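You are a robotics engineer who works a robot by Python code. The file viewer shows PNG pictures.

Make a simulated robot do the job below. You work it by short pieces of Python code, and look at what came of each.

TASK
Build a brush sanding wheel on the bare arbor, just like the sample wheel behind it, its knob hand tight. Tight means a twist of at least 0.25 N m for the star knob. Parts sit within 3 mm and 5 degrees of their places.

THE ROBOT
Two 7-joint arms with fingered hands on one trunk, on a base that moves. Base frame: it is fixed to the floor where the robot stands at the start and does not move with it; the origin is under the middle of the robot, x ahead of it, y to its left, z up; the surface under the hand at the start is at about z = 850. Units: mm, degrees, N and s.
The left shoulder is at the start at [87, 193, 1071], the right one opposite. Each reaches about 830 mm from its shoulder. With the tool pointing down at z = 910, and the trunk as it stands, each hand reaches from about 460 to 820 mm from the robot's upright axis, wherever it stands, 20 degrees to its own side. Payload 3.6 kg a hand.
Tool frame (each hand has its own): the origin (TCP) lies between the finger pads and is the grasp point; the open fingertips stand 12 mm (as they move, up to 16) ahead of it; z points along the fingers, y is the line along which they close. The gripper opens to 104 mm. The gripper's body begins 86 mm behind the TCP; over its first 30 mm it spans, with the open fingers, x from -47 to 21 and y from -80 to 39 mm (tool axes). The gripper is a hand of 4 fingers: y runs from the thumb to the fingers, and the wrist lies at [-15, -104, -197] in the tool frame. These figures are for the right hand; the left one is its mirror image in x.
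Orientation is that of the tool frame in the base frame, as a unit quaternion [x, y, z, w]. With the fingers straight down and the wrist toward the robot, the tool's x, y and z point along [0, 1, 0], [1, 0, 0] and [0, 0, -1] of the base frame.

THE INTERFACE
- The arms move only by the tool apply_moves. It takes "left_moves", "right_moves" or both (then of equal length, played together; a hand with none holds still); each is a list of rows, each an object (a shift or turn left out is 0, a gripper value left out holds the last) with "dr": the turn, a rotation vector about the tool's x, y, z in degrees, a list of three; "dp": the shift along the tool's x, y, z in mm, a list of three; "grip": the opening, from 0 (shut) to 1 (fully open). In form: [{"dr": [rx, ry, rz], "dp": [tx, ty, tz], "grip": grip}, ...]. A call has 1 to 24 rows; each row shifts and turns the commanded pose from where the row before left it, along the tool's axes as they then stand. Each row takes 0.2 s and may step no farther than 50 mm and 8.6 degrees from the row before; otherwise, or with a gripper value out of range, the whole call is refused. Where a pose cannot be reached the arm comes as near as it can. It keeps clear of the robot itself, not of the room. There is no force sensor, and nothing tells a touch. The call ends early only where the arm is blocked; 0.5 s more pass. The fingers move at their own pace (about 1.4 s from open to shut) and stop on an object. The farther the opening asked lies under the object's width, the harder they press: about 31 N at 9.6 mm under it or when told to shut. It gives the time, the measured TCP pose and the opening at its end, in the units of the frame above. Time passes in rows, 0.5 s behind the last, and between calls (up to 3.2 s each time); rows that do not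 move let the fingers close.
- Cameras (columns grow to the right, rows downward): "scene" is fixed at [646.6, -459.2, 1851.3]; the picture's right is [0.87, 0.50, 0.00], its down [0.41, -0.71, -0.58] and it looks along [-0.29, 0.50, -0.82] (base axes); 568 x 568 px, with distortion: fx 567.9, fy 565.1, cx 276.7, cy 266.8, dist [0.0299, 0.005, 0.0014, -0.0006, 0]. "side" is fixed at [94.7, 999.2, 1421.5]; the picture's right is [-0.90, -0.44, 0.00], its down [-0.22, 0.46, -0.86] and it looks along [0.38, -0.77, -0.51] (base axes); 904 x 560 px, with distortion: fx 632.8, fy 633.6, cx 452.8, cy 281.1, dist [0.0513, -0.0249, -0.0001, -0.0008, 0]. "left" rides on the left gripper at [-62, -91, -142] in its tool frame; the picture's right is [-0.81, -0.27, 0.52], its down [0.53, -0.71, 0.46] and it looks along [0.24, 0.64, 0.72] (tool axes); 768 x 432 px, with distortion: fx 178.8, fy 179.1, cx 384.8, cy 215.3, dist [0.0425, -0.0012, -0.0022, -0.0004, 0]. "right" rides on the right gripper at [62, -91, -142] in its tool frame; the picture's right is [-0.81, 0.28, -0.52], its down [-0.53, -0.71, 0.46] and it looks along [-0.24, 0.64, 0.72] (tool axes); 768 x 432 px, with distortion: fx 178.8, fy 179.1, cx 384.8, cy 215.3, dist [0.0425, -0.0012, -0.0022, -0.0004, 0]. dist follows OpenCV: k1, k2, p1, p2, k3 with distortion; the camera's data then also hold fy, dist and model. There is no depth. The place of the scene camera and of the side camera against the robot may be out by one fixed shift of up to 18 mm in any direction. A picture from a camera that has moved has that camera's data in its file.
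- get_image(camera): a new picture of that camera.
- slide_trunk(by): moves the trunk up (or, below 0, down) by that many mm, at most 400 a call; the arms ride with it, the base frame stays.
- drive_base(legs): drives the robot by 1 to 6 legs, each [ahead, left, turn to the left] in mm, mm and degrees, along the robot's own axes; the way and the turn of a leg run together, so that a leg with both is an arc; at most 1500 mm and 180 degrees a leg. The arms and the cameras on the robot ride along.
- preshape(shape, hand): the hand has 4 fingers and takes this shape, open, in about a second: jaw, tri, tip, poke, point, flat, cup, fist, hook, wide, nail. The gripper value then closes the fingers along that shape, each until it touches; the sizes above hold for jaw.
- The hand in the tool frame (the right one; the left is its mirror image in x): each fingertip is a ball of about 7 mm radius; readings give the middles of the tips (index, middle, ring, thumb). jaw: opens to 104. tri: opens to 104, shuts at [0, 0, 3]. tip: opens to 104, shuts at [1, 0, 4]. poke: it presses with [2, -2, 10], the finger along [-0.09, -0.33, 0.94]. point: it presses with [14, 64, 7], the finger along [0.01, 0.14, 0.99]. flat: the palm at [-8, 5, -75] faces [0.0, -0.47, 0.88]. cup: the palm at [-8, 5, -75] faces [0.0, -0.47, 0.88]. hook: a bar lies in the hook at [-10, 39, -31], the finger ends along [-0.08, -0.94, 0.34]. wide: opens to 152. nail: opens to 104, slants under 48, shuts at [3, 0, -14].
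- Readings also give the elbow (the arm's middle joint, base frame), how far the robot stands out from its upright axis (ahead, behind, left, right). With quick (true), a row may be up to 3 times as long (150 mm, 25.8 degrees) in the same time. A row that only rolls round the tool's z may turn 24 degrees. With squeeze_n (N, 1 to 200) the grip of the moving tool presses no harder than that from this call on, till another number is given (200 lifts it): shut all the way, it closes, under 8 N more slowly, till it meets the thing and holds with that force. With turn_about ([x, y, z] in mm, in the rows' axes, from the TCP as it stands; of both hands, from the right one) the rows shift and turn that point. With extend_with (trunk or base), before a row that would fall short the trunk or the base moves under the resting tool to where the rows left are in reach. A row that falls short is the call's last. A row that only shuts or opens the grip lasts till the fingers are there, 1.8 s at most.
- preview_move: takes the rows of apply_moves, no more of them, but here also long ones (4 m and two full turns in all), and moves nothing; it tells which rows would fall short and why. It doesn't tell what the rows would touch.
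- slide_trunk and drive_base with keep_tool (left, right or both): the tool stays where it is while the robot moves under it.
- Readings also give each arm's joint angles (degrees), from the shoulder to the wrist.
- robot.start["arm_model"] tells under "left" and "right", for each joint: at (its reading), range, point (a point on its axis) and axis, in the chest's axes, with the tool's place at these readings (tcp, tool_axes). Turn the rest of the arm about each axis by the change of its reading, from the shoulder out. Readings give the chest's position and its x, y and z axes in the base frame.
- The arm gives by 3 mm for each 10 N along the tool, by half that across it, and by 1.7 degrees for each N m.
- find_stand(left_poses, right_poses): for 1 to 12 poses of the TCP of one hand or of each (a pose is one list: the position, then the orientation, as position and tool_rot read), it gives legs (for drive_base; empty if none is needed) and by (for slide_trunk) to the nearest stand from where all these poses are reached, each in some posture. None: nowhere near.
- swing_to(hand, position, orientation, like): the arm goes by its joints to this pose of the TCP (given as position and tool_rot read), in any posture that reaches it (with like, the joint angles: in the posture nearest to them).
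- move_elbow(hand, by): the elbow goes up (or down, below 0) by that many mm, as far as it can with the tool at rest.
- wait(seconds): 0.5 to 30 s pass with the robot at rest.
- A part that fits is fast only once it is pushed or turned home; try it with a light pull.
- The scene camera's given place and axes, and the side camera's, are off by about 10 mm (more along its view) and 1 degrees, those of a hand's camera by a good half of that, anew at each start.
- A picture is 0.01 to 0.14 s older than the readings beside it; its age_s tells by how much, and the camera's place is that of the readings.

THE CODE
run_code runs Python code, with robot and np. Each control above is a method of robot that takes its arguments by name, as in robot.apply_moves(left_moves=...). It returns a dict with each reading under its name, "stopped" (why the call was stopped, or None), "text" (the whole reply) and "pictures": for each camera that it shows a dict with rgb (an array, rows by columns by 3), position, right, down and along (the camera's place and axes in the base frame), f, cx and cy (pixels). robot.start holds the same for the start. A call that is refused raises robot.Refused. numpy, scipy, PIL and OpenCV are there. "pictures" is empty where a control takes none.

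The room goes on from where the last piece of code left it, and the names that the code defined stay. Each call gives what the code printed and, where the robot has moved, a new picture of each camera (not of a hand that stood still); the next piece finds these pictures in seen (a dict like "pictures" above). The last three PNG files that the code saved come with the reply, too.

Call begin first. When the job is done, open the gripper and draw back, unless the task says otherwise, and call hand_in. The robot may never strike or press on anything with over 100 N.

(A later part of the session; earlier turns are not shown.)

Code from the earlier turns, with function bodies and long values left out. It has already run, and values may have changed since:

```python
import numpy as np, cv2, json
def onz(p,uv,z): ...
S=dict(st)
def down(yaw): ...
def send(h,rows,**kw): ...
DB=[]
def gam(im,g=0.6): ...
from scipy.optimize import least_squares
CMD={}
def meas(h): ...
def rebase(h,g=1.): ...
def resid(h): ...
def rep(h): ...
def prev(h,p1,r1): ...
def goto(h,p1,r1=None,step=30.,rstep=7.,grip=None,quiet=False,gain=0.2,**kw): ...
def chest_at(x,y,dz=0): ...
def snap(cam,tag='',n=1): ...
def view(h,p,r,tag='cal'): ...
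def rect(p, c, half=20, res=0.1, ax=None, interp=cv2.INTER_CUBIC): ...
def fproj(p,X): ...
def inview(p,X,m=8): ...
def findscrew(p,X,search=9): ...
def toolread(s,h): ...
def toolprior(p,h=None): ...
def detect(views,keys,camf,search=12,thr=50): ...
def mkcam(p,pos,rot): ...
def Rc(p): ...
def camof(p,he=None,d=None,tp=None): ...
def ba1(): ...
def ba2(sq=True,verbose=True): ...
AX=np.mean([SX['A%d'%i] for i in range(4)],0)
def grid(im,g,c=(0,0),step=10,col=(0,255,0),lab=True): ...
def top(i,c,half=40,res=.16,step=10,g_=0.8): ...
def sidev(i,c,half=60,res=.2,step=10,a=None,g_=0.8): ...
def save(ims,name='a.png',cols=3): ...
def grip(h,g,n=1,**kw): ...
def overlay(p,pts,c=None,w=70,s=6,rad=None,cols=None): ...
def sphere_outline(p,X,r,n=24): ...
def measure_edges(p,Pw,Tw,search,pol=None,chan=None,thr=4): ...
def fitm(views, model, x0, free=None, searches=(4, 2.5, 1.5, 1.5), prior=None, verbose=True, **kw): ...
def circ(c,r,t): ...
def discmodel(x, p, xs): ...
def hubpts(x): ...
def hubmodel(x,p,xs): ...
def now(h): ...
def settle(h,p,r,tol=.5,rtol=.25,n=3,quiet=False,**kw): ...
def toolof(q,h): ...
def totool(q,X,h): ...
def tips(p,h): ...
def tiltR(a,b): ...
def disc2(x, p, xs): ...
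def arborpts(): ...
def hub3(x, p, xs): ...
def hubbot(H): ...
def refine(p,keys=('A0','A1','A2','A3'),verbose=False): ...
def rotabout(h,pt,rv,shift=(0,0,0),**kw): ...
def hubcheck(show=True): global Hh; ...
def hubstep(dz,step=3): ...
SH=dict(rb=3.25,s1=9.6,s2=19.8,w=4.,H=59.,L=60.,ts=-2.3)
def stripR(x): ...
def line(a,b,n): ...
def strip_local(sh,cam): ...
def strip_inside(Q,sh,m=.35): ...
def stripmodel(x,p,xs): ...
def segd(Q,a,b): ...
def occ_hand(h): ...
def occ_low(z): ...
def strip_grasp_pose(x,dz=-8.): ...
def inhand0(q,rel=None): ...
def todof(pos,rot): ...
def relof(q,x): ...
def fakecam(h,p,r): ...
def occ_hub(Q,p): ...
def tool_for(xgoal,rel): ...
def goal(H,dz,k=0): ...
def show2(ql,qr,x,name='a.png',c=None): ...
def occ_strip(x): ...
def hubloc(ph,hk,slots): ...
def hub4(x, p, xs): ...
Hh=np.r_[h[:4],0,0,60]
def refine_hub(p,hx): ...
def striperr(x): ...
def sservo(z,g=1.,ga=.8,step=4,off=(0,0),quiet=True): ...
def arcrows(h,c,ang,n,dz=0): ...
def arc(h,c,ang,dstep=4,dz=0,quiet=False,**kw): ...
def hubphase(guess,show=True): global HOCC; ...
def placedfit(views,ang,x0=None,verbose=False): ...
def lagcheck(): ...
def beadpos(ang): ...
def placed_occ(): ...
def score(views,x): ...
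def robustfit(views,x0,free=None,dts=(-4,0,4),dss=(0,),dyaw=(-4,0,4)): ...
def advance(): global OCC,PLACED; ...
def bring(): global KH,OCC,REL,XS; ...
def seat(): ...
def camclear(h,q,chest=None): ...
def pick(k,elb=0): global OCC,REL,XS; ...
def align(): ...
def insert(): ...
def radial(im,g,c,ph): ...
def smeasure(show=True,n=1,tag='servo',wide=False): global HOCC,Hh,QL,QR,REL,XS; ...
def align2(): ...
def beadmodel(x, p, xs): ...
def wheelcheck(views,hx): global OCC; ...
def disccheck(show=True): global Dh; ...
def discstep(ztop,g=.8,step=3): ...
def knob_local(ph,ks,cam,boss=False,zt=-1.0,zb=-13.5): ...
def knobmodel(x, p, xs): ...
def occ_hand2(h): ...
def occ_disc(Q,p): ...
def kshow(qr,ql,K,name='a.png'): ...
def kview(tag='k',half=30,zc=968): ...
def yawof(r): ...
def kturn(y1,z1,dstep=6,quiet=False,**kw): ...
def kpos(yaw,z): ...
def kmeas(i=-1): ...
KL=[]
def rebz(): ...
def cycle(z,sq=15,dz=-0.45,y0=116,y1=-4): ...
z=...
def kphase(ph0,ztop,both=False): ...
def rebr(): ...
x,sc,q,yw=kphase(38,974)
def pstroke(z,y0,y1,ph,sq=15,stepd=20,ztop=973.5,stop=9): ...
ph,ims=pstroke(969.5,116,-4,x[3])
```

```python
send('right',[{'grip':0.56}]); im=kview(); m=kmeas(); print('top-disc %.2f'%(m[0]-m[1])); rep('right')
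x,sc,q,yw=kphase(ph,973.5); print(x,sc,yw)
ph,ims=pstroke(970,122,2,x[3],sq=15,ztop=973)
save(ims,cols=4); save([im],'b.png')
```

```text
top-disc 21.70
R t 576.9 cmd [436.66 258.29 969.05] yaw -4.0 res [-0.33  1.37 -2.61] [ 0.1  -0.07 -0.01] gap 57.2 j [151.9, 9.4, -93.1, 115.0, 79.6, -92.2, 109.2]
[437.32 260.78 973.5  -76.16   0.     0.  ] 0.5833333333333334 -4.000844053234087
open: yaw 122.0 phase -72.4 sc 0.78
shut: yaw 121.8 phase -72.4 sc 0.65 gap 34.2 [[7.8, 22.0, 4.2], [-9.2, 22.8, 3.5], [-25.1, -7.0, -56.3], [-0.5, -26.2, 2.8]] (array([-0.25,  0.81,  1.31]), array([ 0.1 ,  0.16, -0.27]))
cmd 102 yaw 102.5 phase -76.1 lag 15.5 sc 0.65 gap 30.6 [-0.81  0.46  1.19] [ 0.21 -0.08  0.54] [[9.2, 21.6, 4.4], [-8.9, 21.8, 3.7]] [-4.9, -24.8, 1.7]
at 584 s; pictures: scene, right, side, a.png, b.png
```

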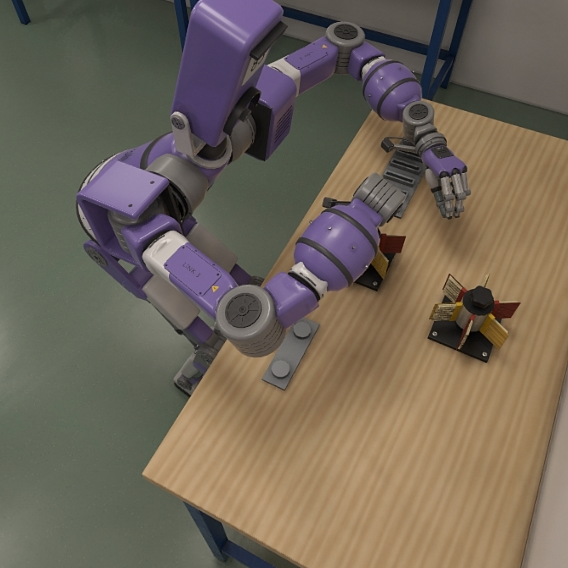

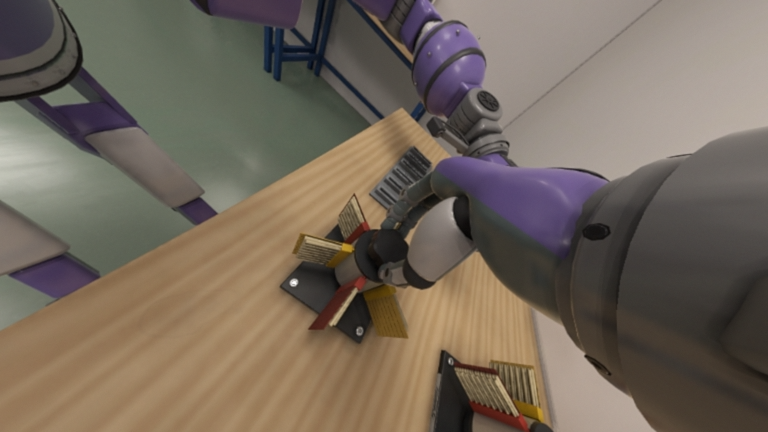

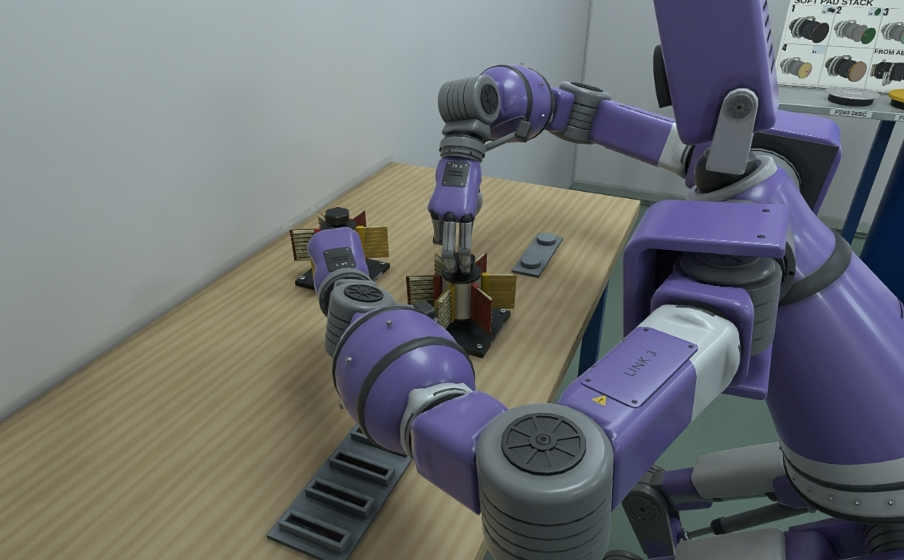

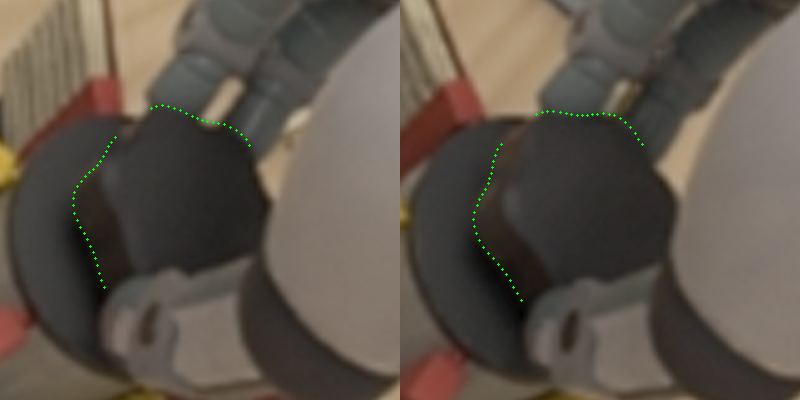

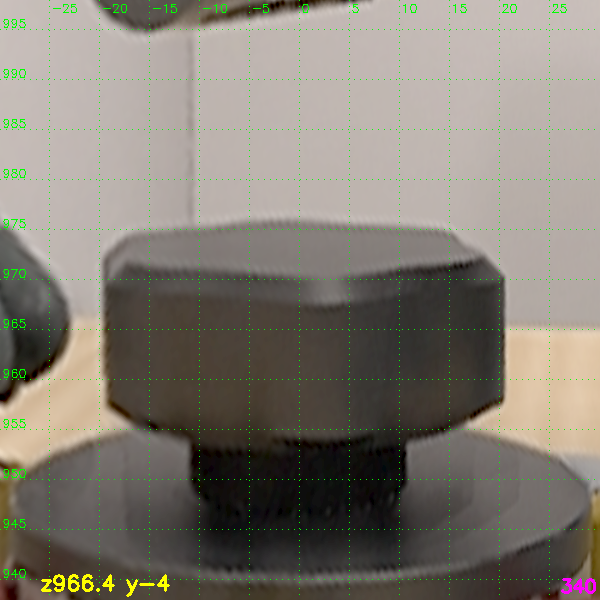

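```python
def handrot(pa,pb,show=False):
    qa=camof(pa); ga=cv2.cvtColor(pa['rgb'],cv2.COLOR_RGB2GRAY); gb=cv2.cvtColor(pb['rgb'],cv2.COLOR_RGB2GRAY)
    mask=np.full(ga.shape,255,np.uint8); cv2.fillPoly(mask,[np.array([[768,105],[600,150],[430,140],[360,200],[350,300],[470,310],[590,432],[768,432]])],0)
    f=cv2.goodFeaturesToTrack(ga,400,.01,6,mask=mask); f2,st,er=cv2.calcOpticalFlowPyrLK(ga,gb,f,None,winSize=(13,13),maxLevel=2)
    f=f[st[:,0]==1,0]; f2=f2[st[:,0]==1,0]
    X=np.array([onz(qa,u,858) for u in f]); Xd=X-qa['position']
    ok=(X[:,0]>335)&(X[:,0]<900)&(X[:,1]>-200)&(X[:,1]<800)&(np.linalg.norm(fproj(qa,X)-f,axis=1)<.1)&((Xd@qa['along'])>0)&(np.hypot(X[:,0]-AX[0],X[:,1]-AX[1])>45)
    X=X[ok];u=f2[ok]
    s=least_squares(lambda d:(fproj(camof(pa,d=d),X)-u).ravel(),np.zeros(6),loss='cauchy',f_scale=.3)
    return s.x,len(X),np.median(np.abs(s.fun))
def release():
    pa=snap('right','ld',3); ra=resid('right'); ya=yawof(now('right')[1])
    send('right',[{'grip':0.56}]); pb=snap('right','rel',3); rb=resid('right'); yb=yawof(now('right')[1])
    d,n,m=handrot(pa,pb); print('readings: yaw %.2f -> %.2f'%(ya,yb),ra,rb); print('picture: d',d,n,round(m,2),'=> twist about %.2f N m'%(-d[5]/1.7))
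    return pa,pb
pa,pb=release()
x,sc,q,yw=kphase(ph,973); print(x,sc,yw)
```

```text
readings: yaw 102.54 -> 101.92 (array([-0.81,  0.46,  1.19]), array([ 0.21, -0.08,  0.54])) (array([0.58, 1.43, 1.2 ]), array([ 0.28, -0.18, -0.08]))
picture: d [ 0.67  0.09 -1.05  0.03 -0.08 -0.62] 116 0.3 => twist about 0.36 N m
[438.01 258.9  973.   -73.98   0.     0.  ] 0.6206896551724138 101.93217803825623
at 586 s; pictures: scene, right, side
```

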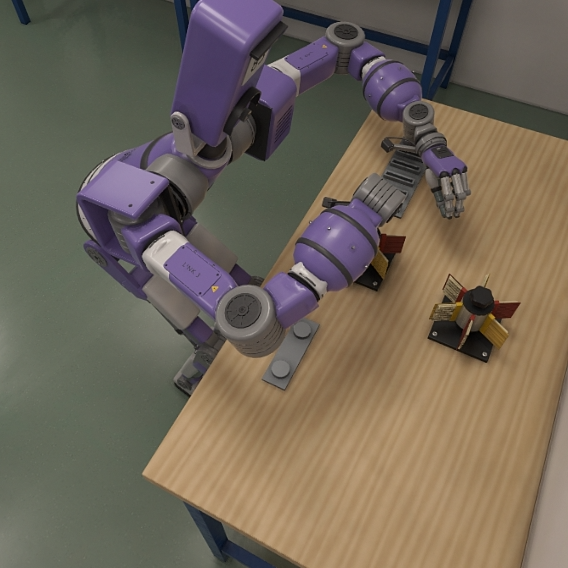

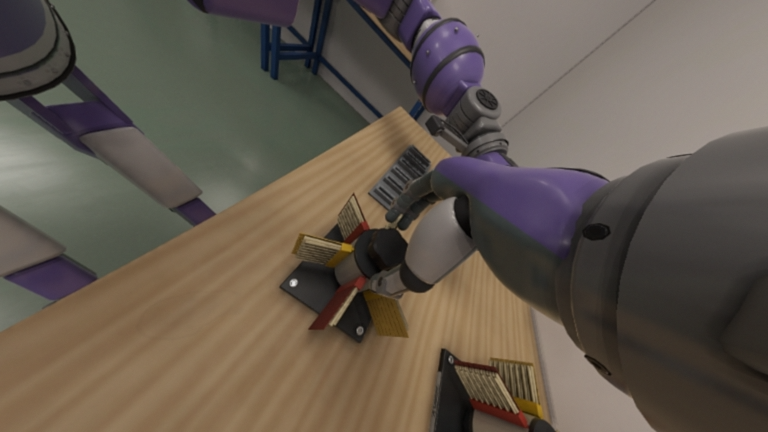

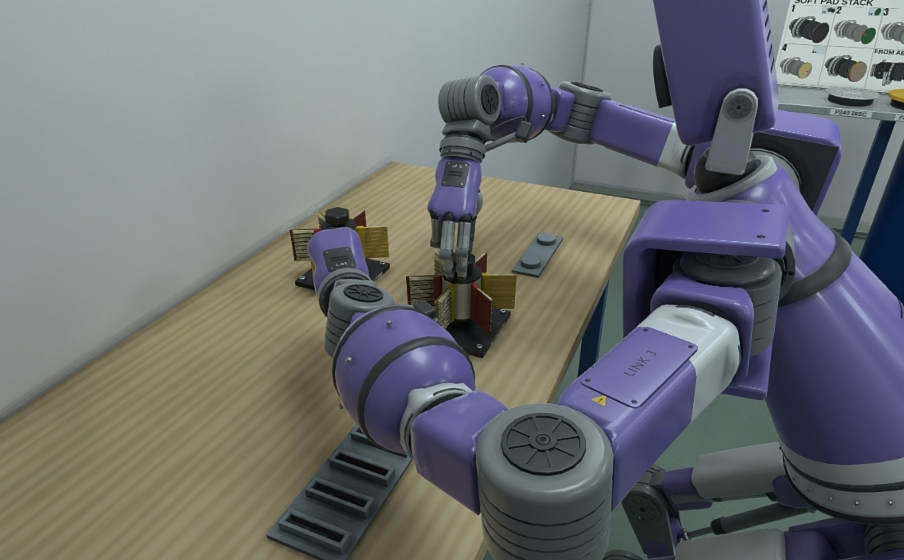

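```python
ph,ims=pstroke(969.5,80,16,-74,sq=24,stepd=8,ztop=973,stop=10)
pa,pb=release()
x,sc,q,yw=kphase(ph,973); print(x,sc,yw)
save(ims,cols=4)
```

```text
open: yaw 80.0 phase -76.5 sc 0.58
shut: yaw 80.3 phase -79.5 sc 0.50 gap 29.1 [[8.6, 22.2, 4.5], [-8.4, 20.5, 4.4], [-24.5, -6.1, -64.5], [0.0, -24.8, 3.1]] (array([ 0.49,  0.83, -0.61]), array([ 0.09, -0.09,  0.29]))
cmd 72 yaw 72.7 phase -75.9 lag 11.2 sc 0.59 gap 27.9 [-0.03  1.12 -0.2 ] [0.09 0.   0.67] [[9.2, 21.3, 3.4], [-8.8, 22.7, 3.7]] [-4.3, -24.9, 3.3]
readings: yaw 72.67 -> 72.09 (array([-0.03,  1.12, -0.2 ]), array([0.09, 0.  , 0.67])) (array([0.79, 0.58, 1.29]), array([ 0.12, -0.01,  0.09]))
picture: d [ 0.54 -1.15  2.14 -0.01  0.01 -0.58] 113 0.15 => twist about 0.34 N m
[437.97 259.22 973.   -76.45   0.     0.  ] 0.5892857142857143 72.10600565578615
at 592 s; pictures: scene, right, side, a.png
```

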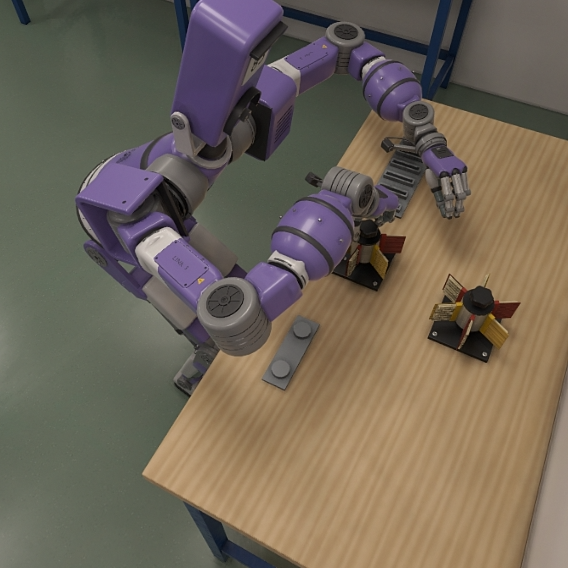

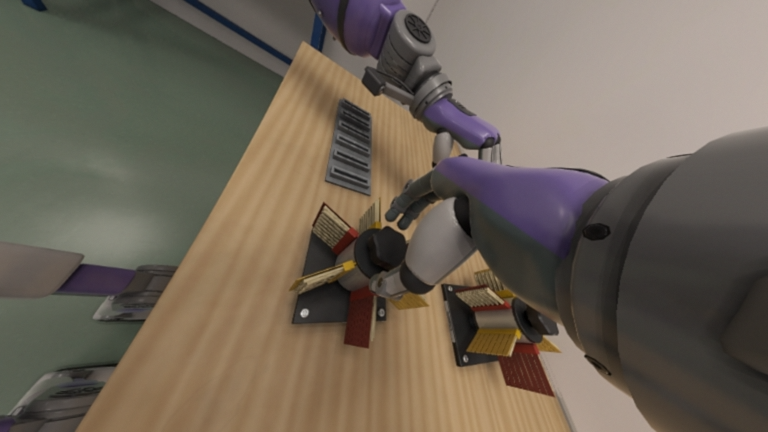

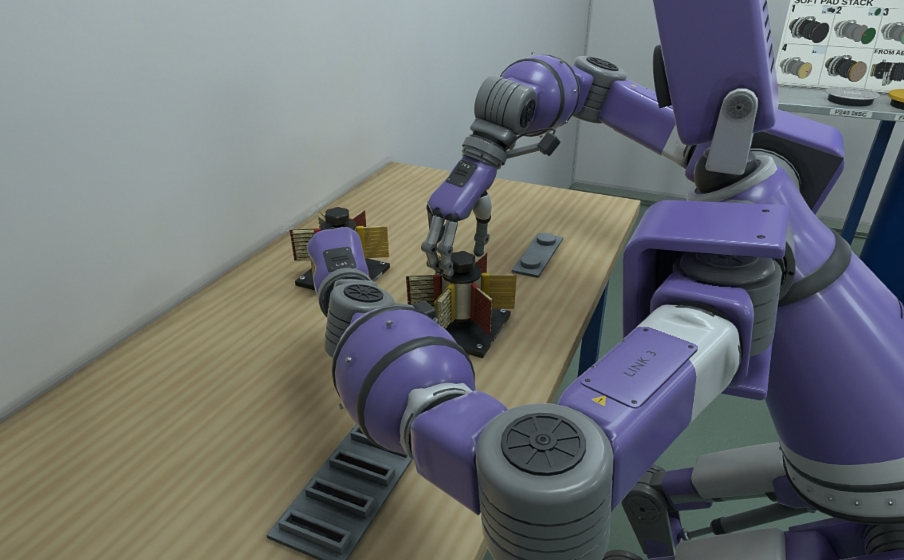

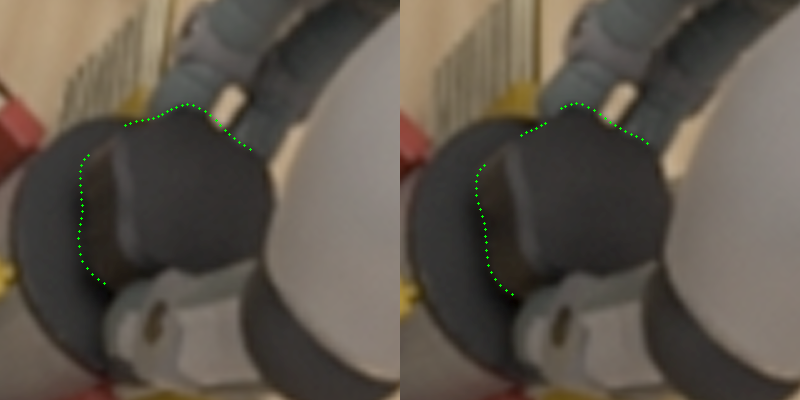

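```python
rebr(); kturn(78,969.5,dstep=7,quiet=True); y_free=resid('right')[1][2]; print('free res',y_free)
send('right',[{'grip':0.}],squeeze_n=24); ims=[]; ph=-76
y=78
for k in range(6):
    y-=6; ok=kturn(y,CMD['right'][0][2],dstep=3,quiet=True)
    x,sc,q,yw=kphase(ph,973); ph=x[3]; dp,dr=resid('right')
    print('cmd %.0f yaw %.2f phase %.1f sc %.2f gap %.1f twist~%.2f'%(y,yw,ph,sc,S['right_finger_gap'],(dr[2]-y_free)/1.7),dp,dr,S['right_fingertips'][:2],S['right_fingertips'][3])
    ims.append(overlay(q,knobmodel(x,q,x)[0],c=x[:3],w=40,s=5))
    if not ok or (dr[2]-y_free)/1.7>0.58: break
pa,pb=release()
x,sc,q,yw=kphase(ph,973); print(x,sc,yw)
save(ims,cols=3)
```

```text
free res -0.2961442071234429
cmd 72 yaw 71.91 phase -74.2 sc 0.54 gap 31.0 twist~0.14 [-1.46  1.28 -0.17] [ 0.17 -0.03 -0.06] [[8.3, 21.5, 4.2], [-9.3, 23.1, 4.1]] [-2.0, -23.7, 2.2]
cmd 66 yaw 66.24 phase -73.2 sc 0.45 gap 29.1 twist~0.30 [-2.03  1.36 -0.54] [0.29 0.09 0.21] [[8.3, 21.7, 4.6], [-8.1, 22.8, 4.4]] [-2.6, -24.1, 0.8]
cmd 60 yaw 60.64 phase -74.4 sc 0.53 gap 28.5 twist~0.56 [-2.48  3.13 -1.5 ] [ 0.2  -0.02  0.66] [[9.1, 19.9, 3.4], [-8.1, 22.8, 4.4]] [-4.4, -23.8, 2.1]
cmd 54 yaw 54.89 phase -82.0 sc 0.55 gap 28.4 twist~0.69 [-1.59  3.25 -1.34] [ 0.44 -0.17  0.88] [[9.1, 19.9, 3.4], [-8.1, 22.8, 4.4]] [-1.8, -23.5, 2.8]
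readings: yaw 54.88 -> 54.01 (array([-1.59,  3.25, -1.34]), array([ 0.44, -0.17,  0.88])) (array([-0.68,  1.37, -0.98]), array([ 0.32, -0.05,  0.01]))
picture: d [ 1.68 -1.52  0.15 -0.17 -0.06 -0.88] 86 0.13 => twist about 0.52 N m
[436.87 259.43 973.   -80.39   0.     0.  ] 0.5263157894736842 54.02688231919342
at 599 s; pictures: scene, right, side, a.png
```

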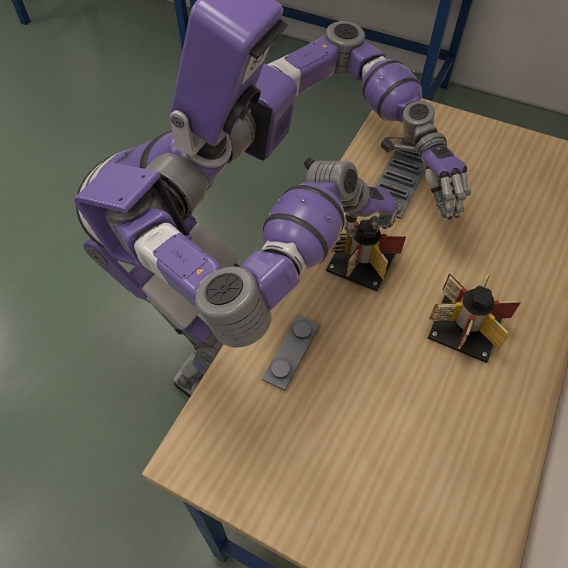

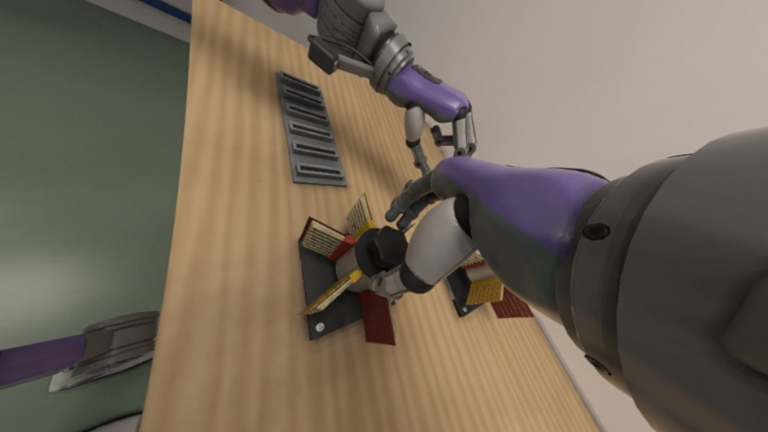

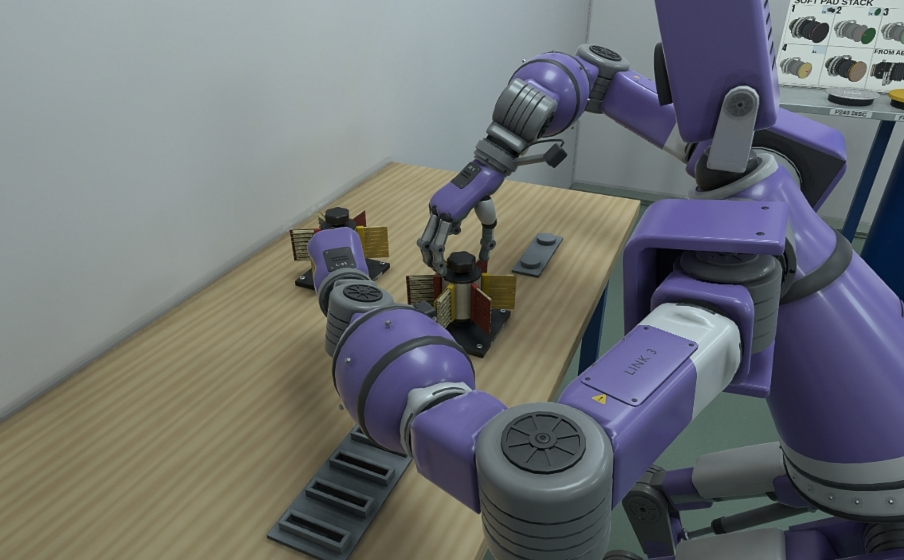

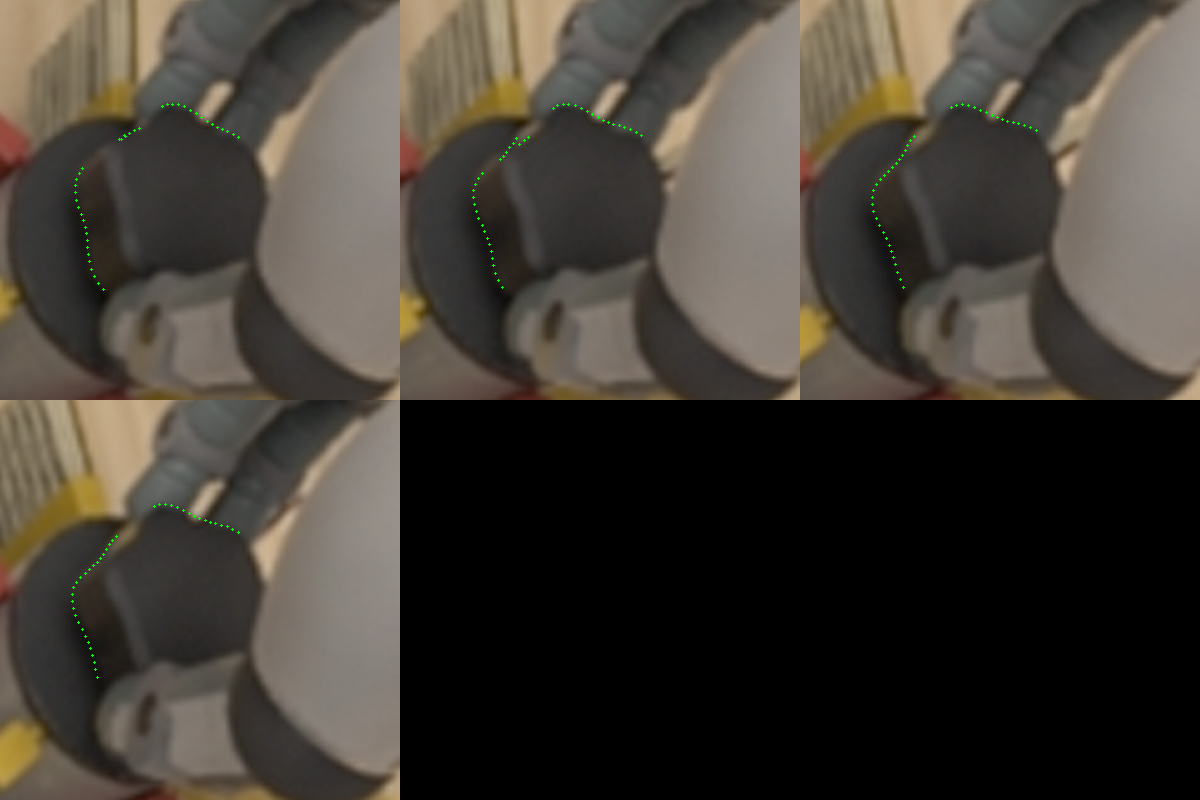

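```python
rebase('right'); p,r=CMD['right']; CMD['right']=(p,r)
goto('right',[p[0],p[1],1030],down(54),gain=0,step=15)
im=kview(); m=kmeas(); print(m,m[0]-m[1])
ql=refine(DB[-1],verbose=True)
va=view('right',[400,235,1040],down(30)); qa=refine(va,verbose=True)
vb=view('right',[430,200,1040],down(90)); qb=refine(vb,verbose=True)
KOCC=[occ_disc]
Kf=fitm([ql,qa,qb],knobmodel,[AX[0],AX[1],973.3,-81,0,0],searches=(2,1.5,1.2))
save([im,top(qa,[AX[0],AX[1],943],100,1/3,20),top(qb,[AX[0],AX[1],943],100,1/3,20)])
```

```text
R t 600.9 cmd [ 436.18  260.28 1030.  ] yaw 54.0 res [-0.46 -1.61  2.52] [-0.12 -0.35  0.04] gap 57.9 j [145.8, 25.4, -82.8, 112.7, 91.6, -67.5, 39.1]
(np.float64(976.0378715092768), np.float64(954.2569240714561), np.float64(944.2537993131414)) 21.780947437820714
refine 361 ['A2'] [-0.01  0.18 -0.17  0.01 -0.01 -0.01]
R t 602.1 cmd [ 400.  235. 1040.] yaw 30.0 res [ 0.97 -0.97  1.78] [-0.2  -0.48 -0.14] gap 57.9 j [152.9, 25.0, -81.6, 122.9, 87.2, -80.7, 72.8]
  id 362 cam in cmd tool [  63.24  -90.74 -143.9 ] [-34.06  48.39 142.3 ]
refine 362 ['A0'] [-0.01 -0.15  0.01 -0.01  0.    0.  ]
R t 604.2 cmd [ 430.  200. 1040.] yaw 90.0 res [-0.02 -0.34  0.19] [-0.15 -0.22 -0.24] gap 57.9 j [132.7, 32.4, -68.9, 105.8, 112.1, -76.2, -11.7]
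  id 363 cam in cmd tool [  63.   -89.8 -141.8] [-33.76  47.91 142.48]
refine 363 ['A0', 'A1'] [ 0.26  0.04  0.05  0.   -0.02 -0.  ]
fit [437.32 259.12 973.04 -82.11  -1.68   0.03] | px [(361, 66, 0.22), (362, 65, 0.26), (363, 71, 0.12)]
at 604 s; pictures: scene, right, side, a.png
```

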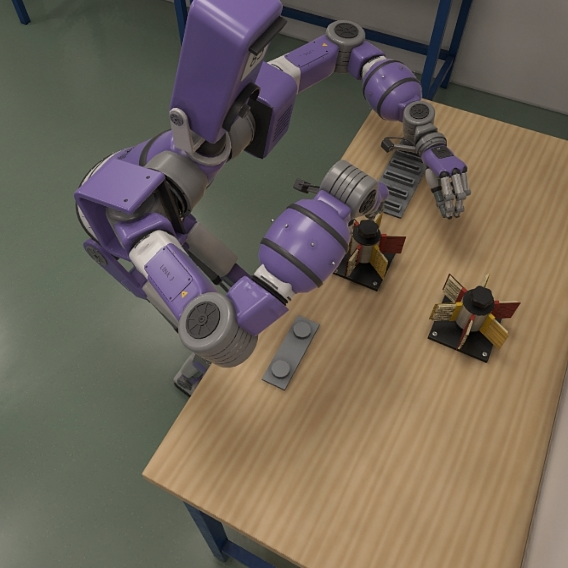

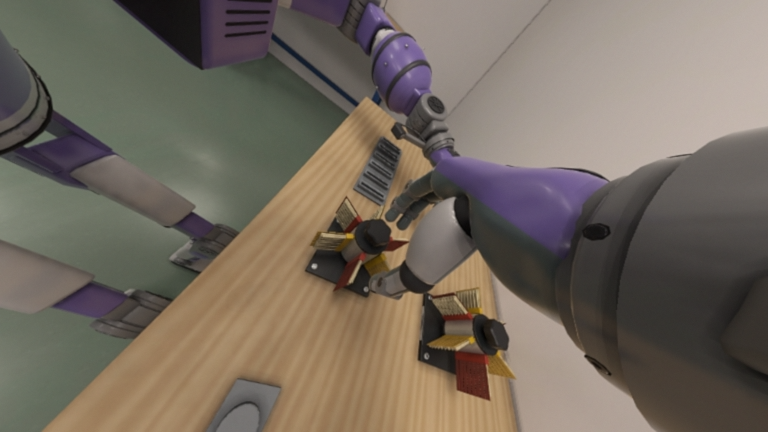

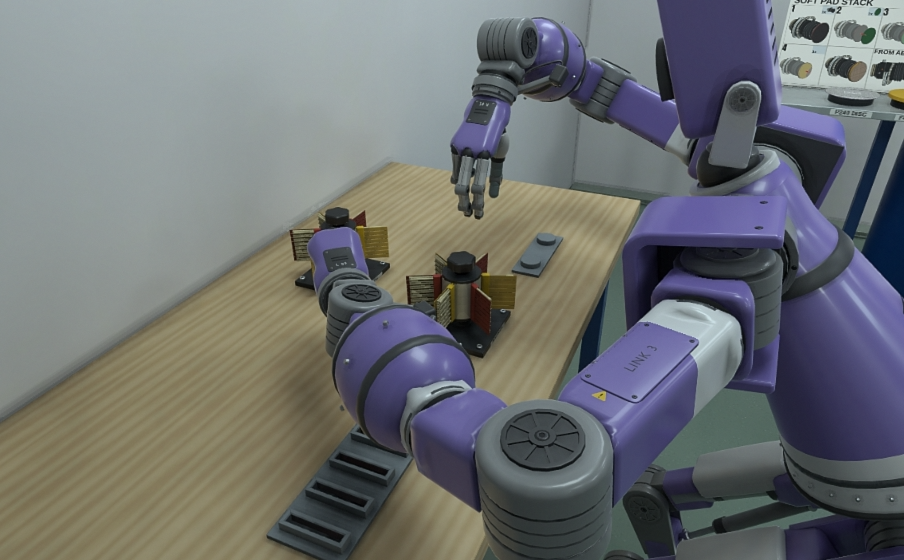

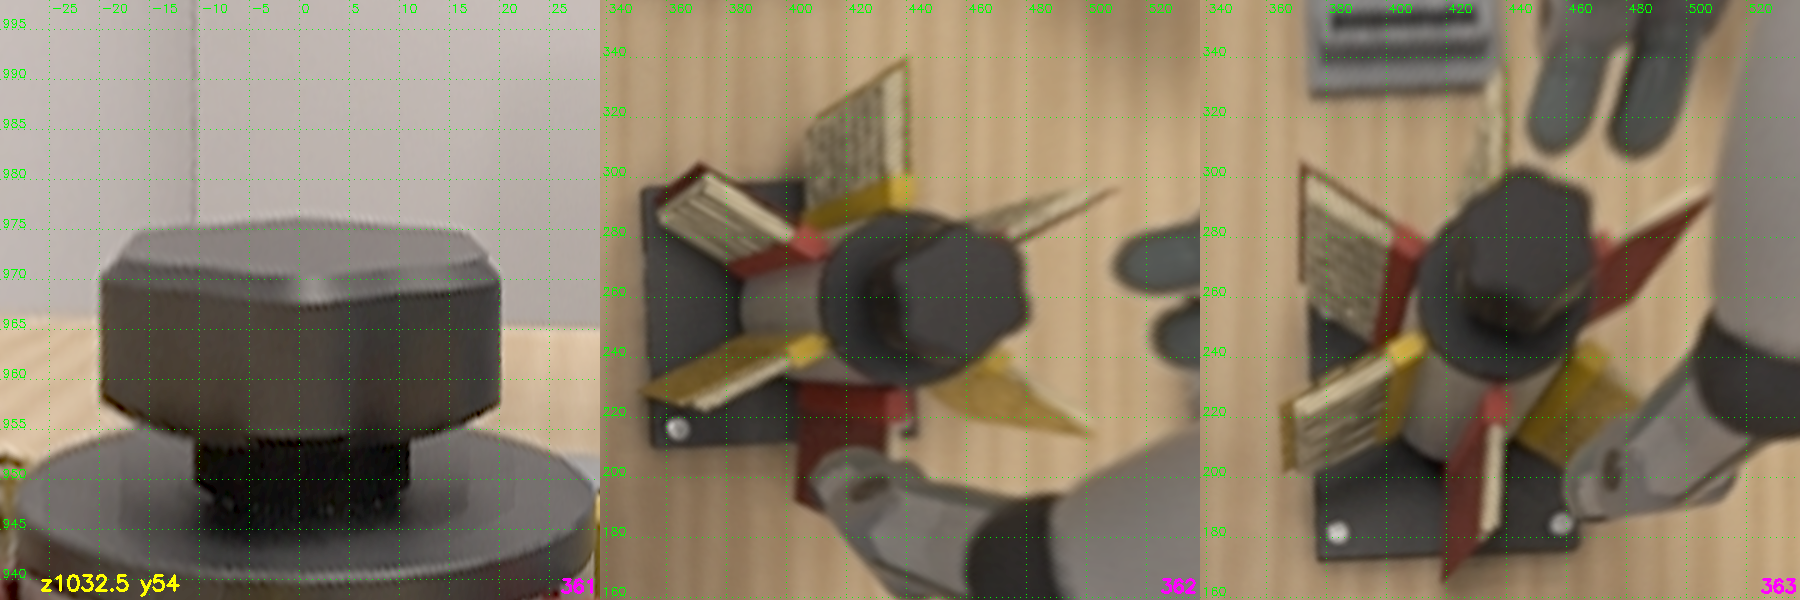

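```python
print(prev('right',[450,40,1060],down(50))[:200])
goto('right',[450,40,1060],down(50),gain=0)
print(prev('left',[540,400,1050],down(-50))[:200])
goto('left',[570,380,1020],gain=0)
goto('left',[540,400,1050],down(-50),gain=0)
v1=view('left',[505,290,1020],down(-62)); q1=refine(v1,verbose=True)
v2=view('left',[525,250,1020],down(-35)); q2=refine(v2,verbose=True)
print(q1['position'],q2['position'])
ims=[]
for q in(q1,q2):
    im,g=rect(q,[AX[0],AX[1],943.7],100,.22); ims.append(radial(gam(im,.8),g,Hh,Hh[3]))
save(ims)
```

```text
every row is in reach
right fingertips at the last pose, as now bent (base frame): [[466.0, 73.0, 1058.0], [479.0, 62.0, 1058.0], [464.0, 19.0, 1117.0], [426.0, 12.0, 1059.0]]
R t 605.9 cmd [ 450.   40. 1060.] yaw 50.0 res [-2.65 -4.85  0.94] [-0.09 -0.05 -0.08] gap 57.9 j [140.3, 60.8, -69.8, 117.3, 106.1, -79.5, 12.4]
every row is in reach
left fingertips at the last pose, as now bent (base frame): [[541.0, 384.0, 1044.0], [555.0, 395.0, 1044.0], [552.0, 424.0, 1103.0], [526.0, 416.0, 1045.0]]
L t 606.8 cmd [ 570.  380. 1020.] yaw -45.0 res [-3.31  0.29 -1.54] [0.02 0.2  0.01] gap 19.5 j [-47.7, 99.7, 83.7, 113.6, 150.9, -13.6, -59.5]
L t 608.6 cmd [ 540.  400. 1050.] yaw -50.0 res [-2.32  1.84 -1.92] [-0.38  0.15 -0.13] gap 19.5 j [-14.4, 121.4, 67.0, 94.6, 122.5, -65.6, -17.5]
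L t 609.9 cmd [ 505.  290. 1020.] yaw -62.0 res [-3.17  1.04 -3.01] [ 0.21 -0.02 -0.21] gap 19.5 j [-17.9, 129.3, 69.1, 106.1, 122.0, -56.5, -12.7]
  id 364 cam in cmd tool [ -63.9   -92.19 -138.6 ] [ -33.23  -47.87 -142.39]
refine 364 ['A2', 'A3'] [-0.3  -0.01 -0.03 -0.    0.02  0.  ]
L t 611.2 cmd [ 525.  250. 1020.] yaw -35.0 res [-3.04  3.13 -2.45] [-0.2   0.29 -0.1 ] gap 19.5 j [-9.4, 139.6, 59.9, 110.3, 104.7, -48.9, 31.1]
  id 365 cam in cmd tool [ -61.57  -95.08 -139.5 ] [ -32.99  -48.08 -142.67]
refine 365 ['A0', 'A1', 'A2', 'A3'] [ 0.18 -0.58 -0.31 -0.03 -0.02 -0.02]
[ 405.43  340.58 1150.83] [ 413.85  253.62 1151.43]
at 611 s; pictures: scene, right, left, side, a.png
```

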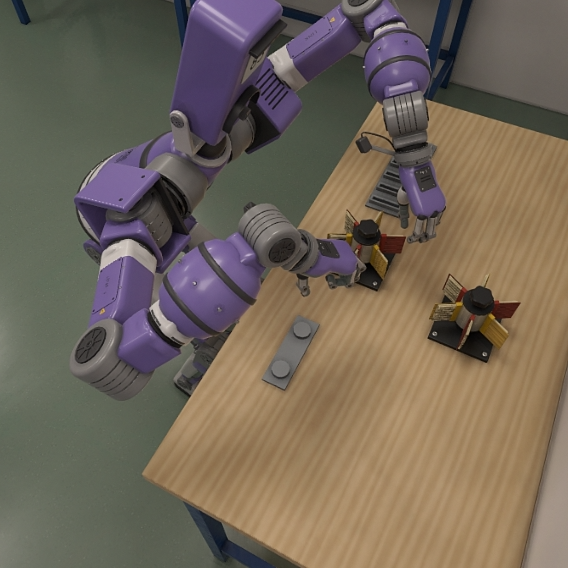

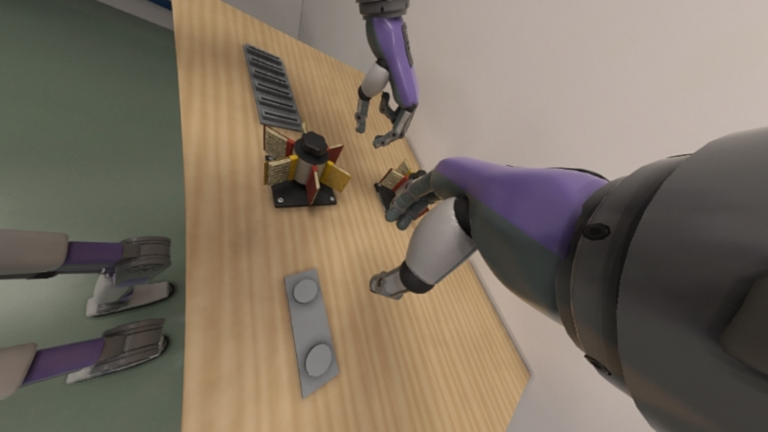

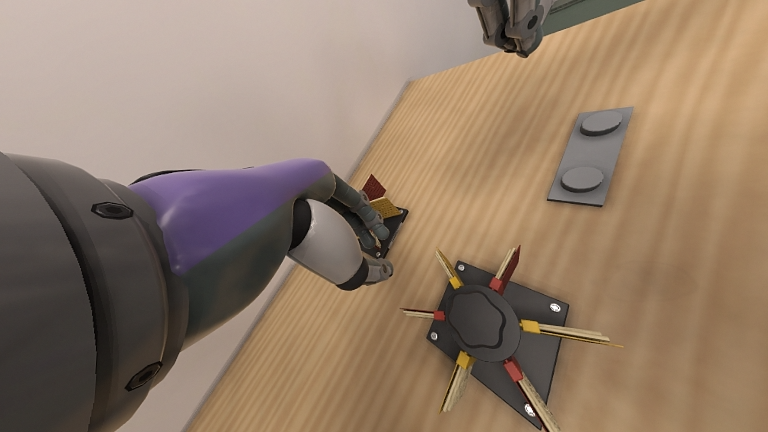

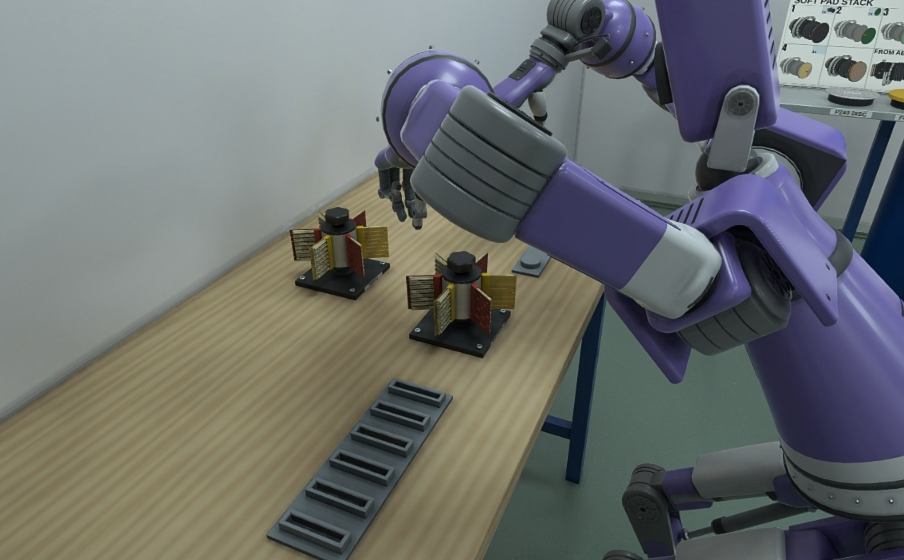

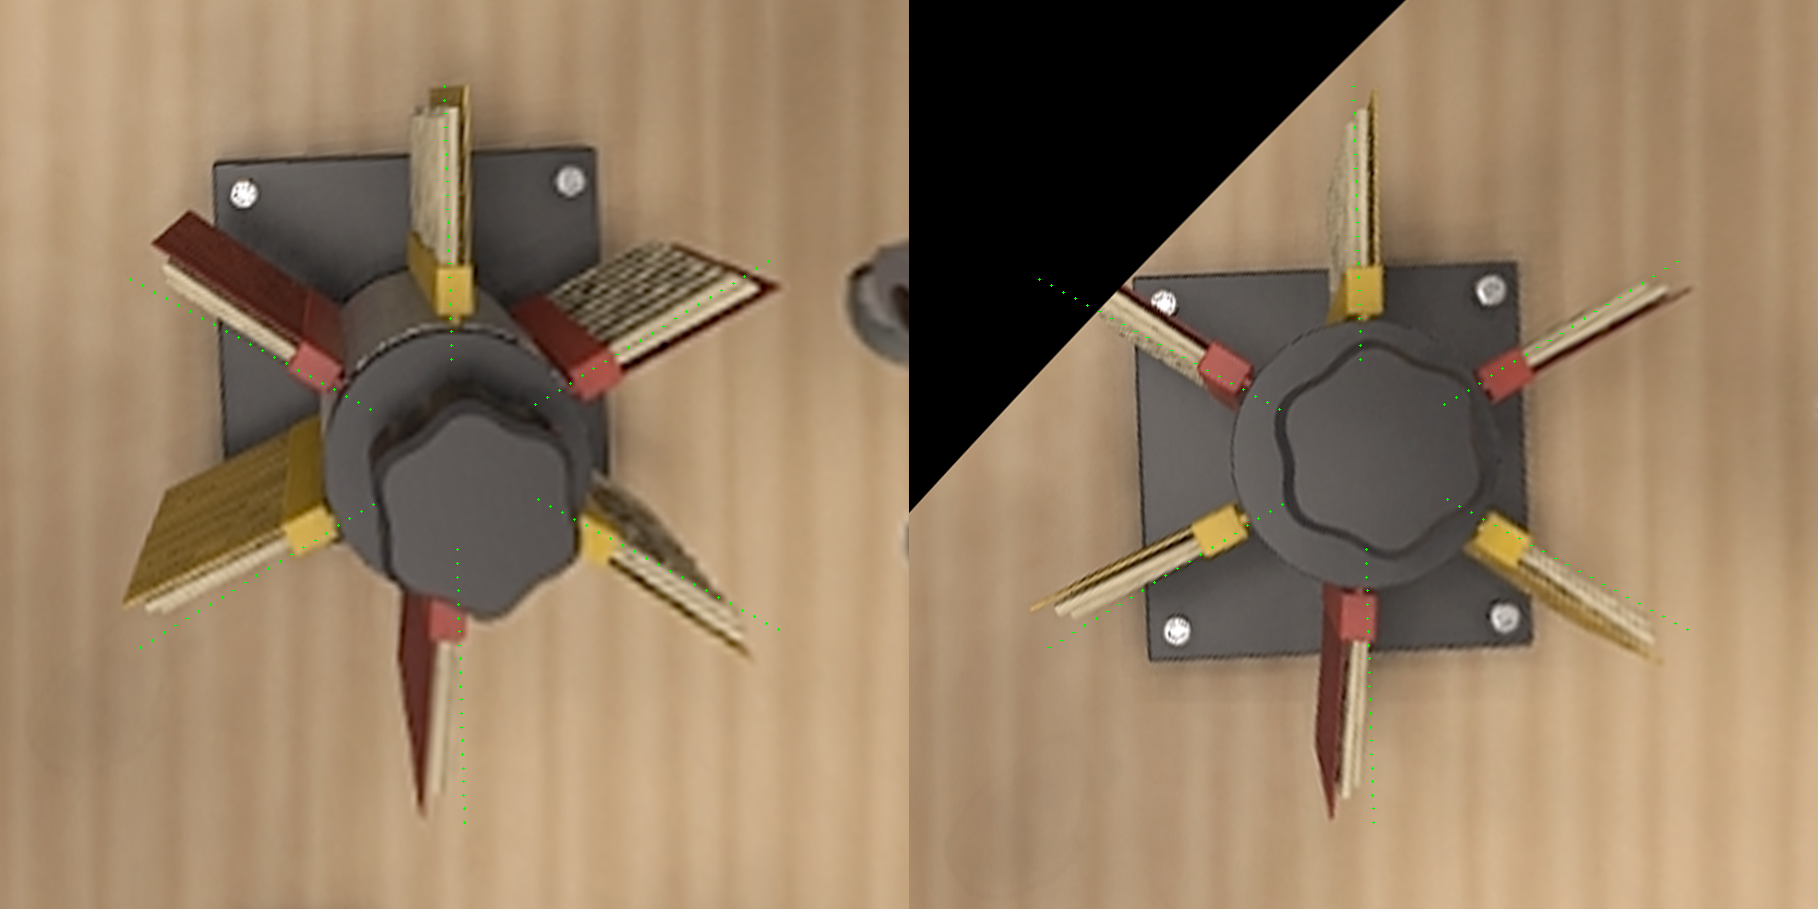

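```python
v3=view('left',[520,300,1020],down(-10)); q3=refine(v3,verbose=True)
print(SH)
_oh=occ_hub
def occ_hub(Q,p):
    r=np.hypot(Q[...,0]-AX[0],Q[...,1]-AX[1]); z=Q[...,2]
    return _oh(Q,p)|((r<30.3)&(z>944)&(z<949.5))|((r<21.3)&(z>956)&(z<974))
W=wheelcheck([q1,q2,q3,qa,qb],Hh)
save([overlay(q,np.vstack([stripmodel(y,q,y)[0] for y in W]),c=[AX[0],AX[1],925],w=130,s=3) for q in(q2,q3)])
```

```text
L t 612.4 cmd [ 520.  300. 1020.] yaw -10.0 res [-3.16  2.78 -0.98] [-0.17 -0.21  0.2 ] gap 19.5 j [0.5, 138.8, 50.8, 117.3, 94.0, -54.6, 61.6]
  id 366 cam in cmd tool [ -61.61  -93.73 -141.7 ] [ -33.27  -48.77 -142.64]
refine 366 ['A0', 'A1', 'A2', 'A3'] [-0.39 -0.16 -0.44 -0.    0.01  0.  ]
{'rb': 3.0, 's1': 9.5, 's2': 20.0, 'w': 3.9, 'H': 58.7, 'L': 60.5, 'ts': -2.0}
0 slot 31.6 bead off [ 0.56 -1.02 -1.13] yaw -1.3 roll -1.2 pitch 2.6 score 0.68
1 slot 91.6 bead off [ 0.32 -0.71 -0.78] yaw -1.3 roll 0.2 pitch 1.4 score 0.68
2 slot 151.6 bead off [ 0.75 -0.79 -0.25] yaw -3.2 roll -0.7 pitch 2.3 score 0.59
3 slot 211.6 bead off [ 0.41 -1.49 -1.14] yaw -3.0 roll 0.1 pitch 0.3 score 0.59
4 slot 271.6 bead off [-0.02 -0.68 -0.53] yaw -5.6 roll 0.0 pitch 1.6 score 0.58
5 slot 331.6 bead off [ 0.24 -1.29  0.44] yaw -3.0 roll -0.2 pitch 5.7 score 0.61
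at 612 s; pictures: scene, left, side, a.png
```

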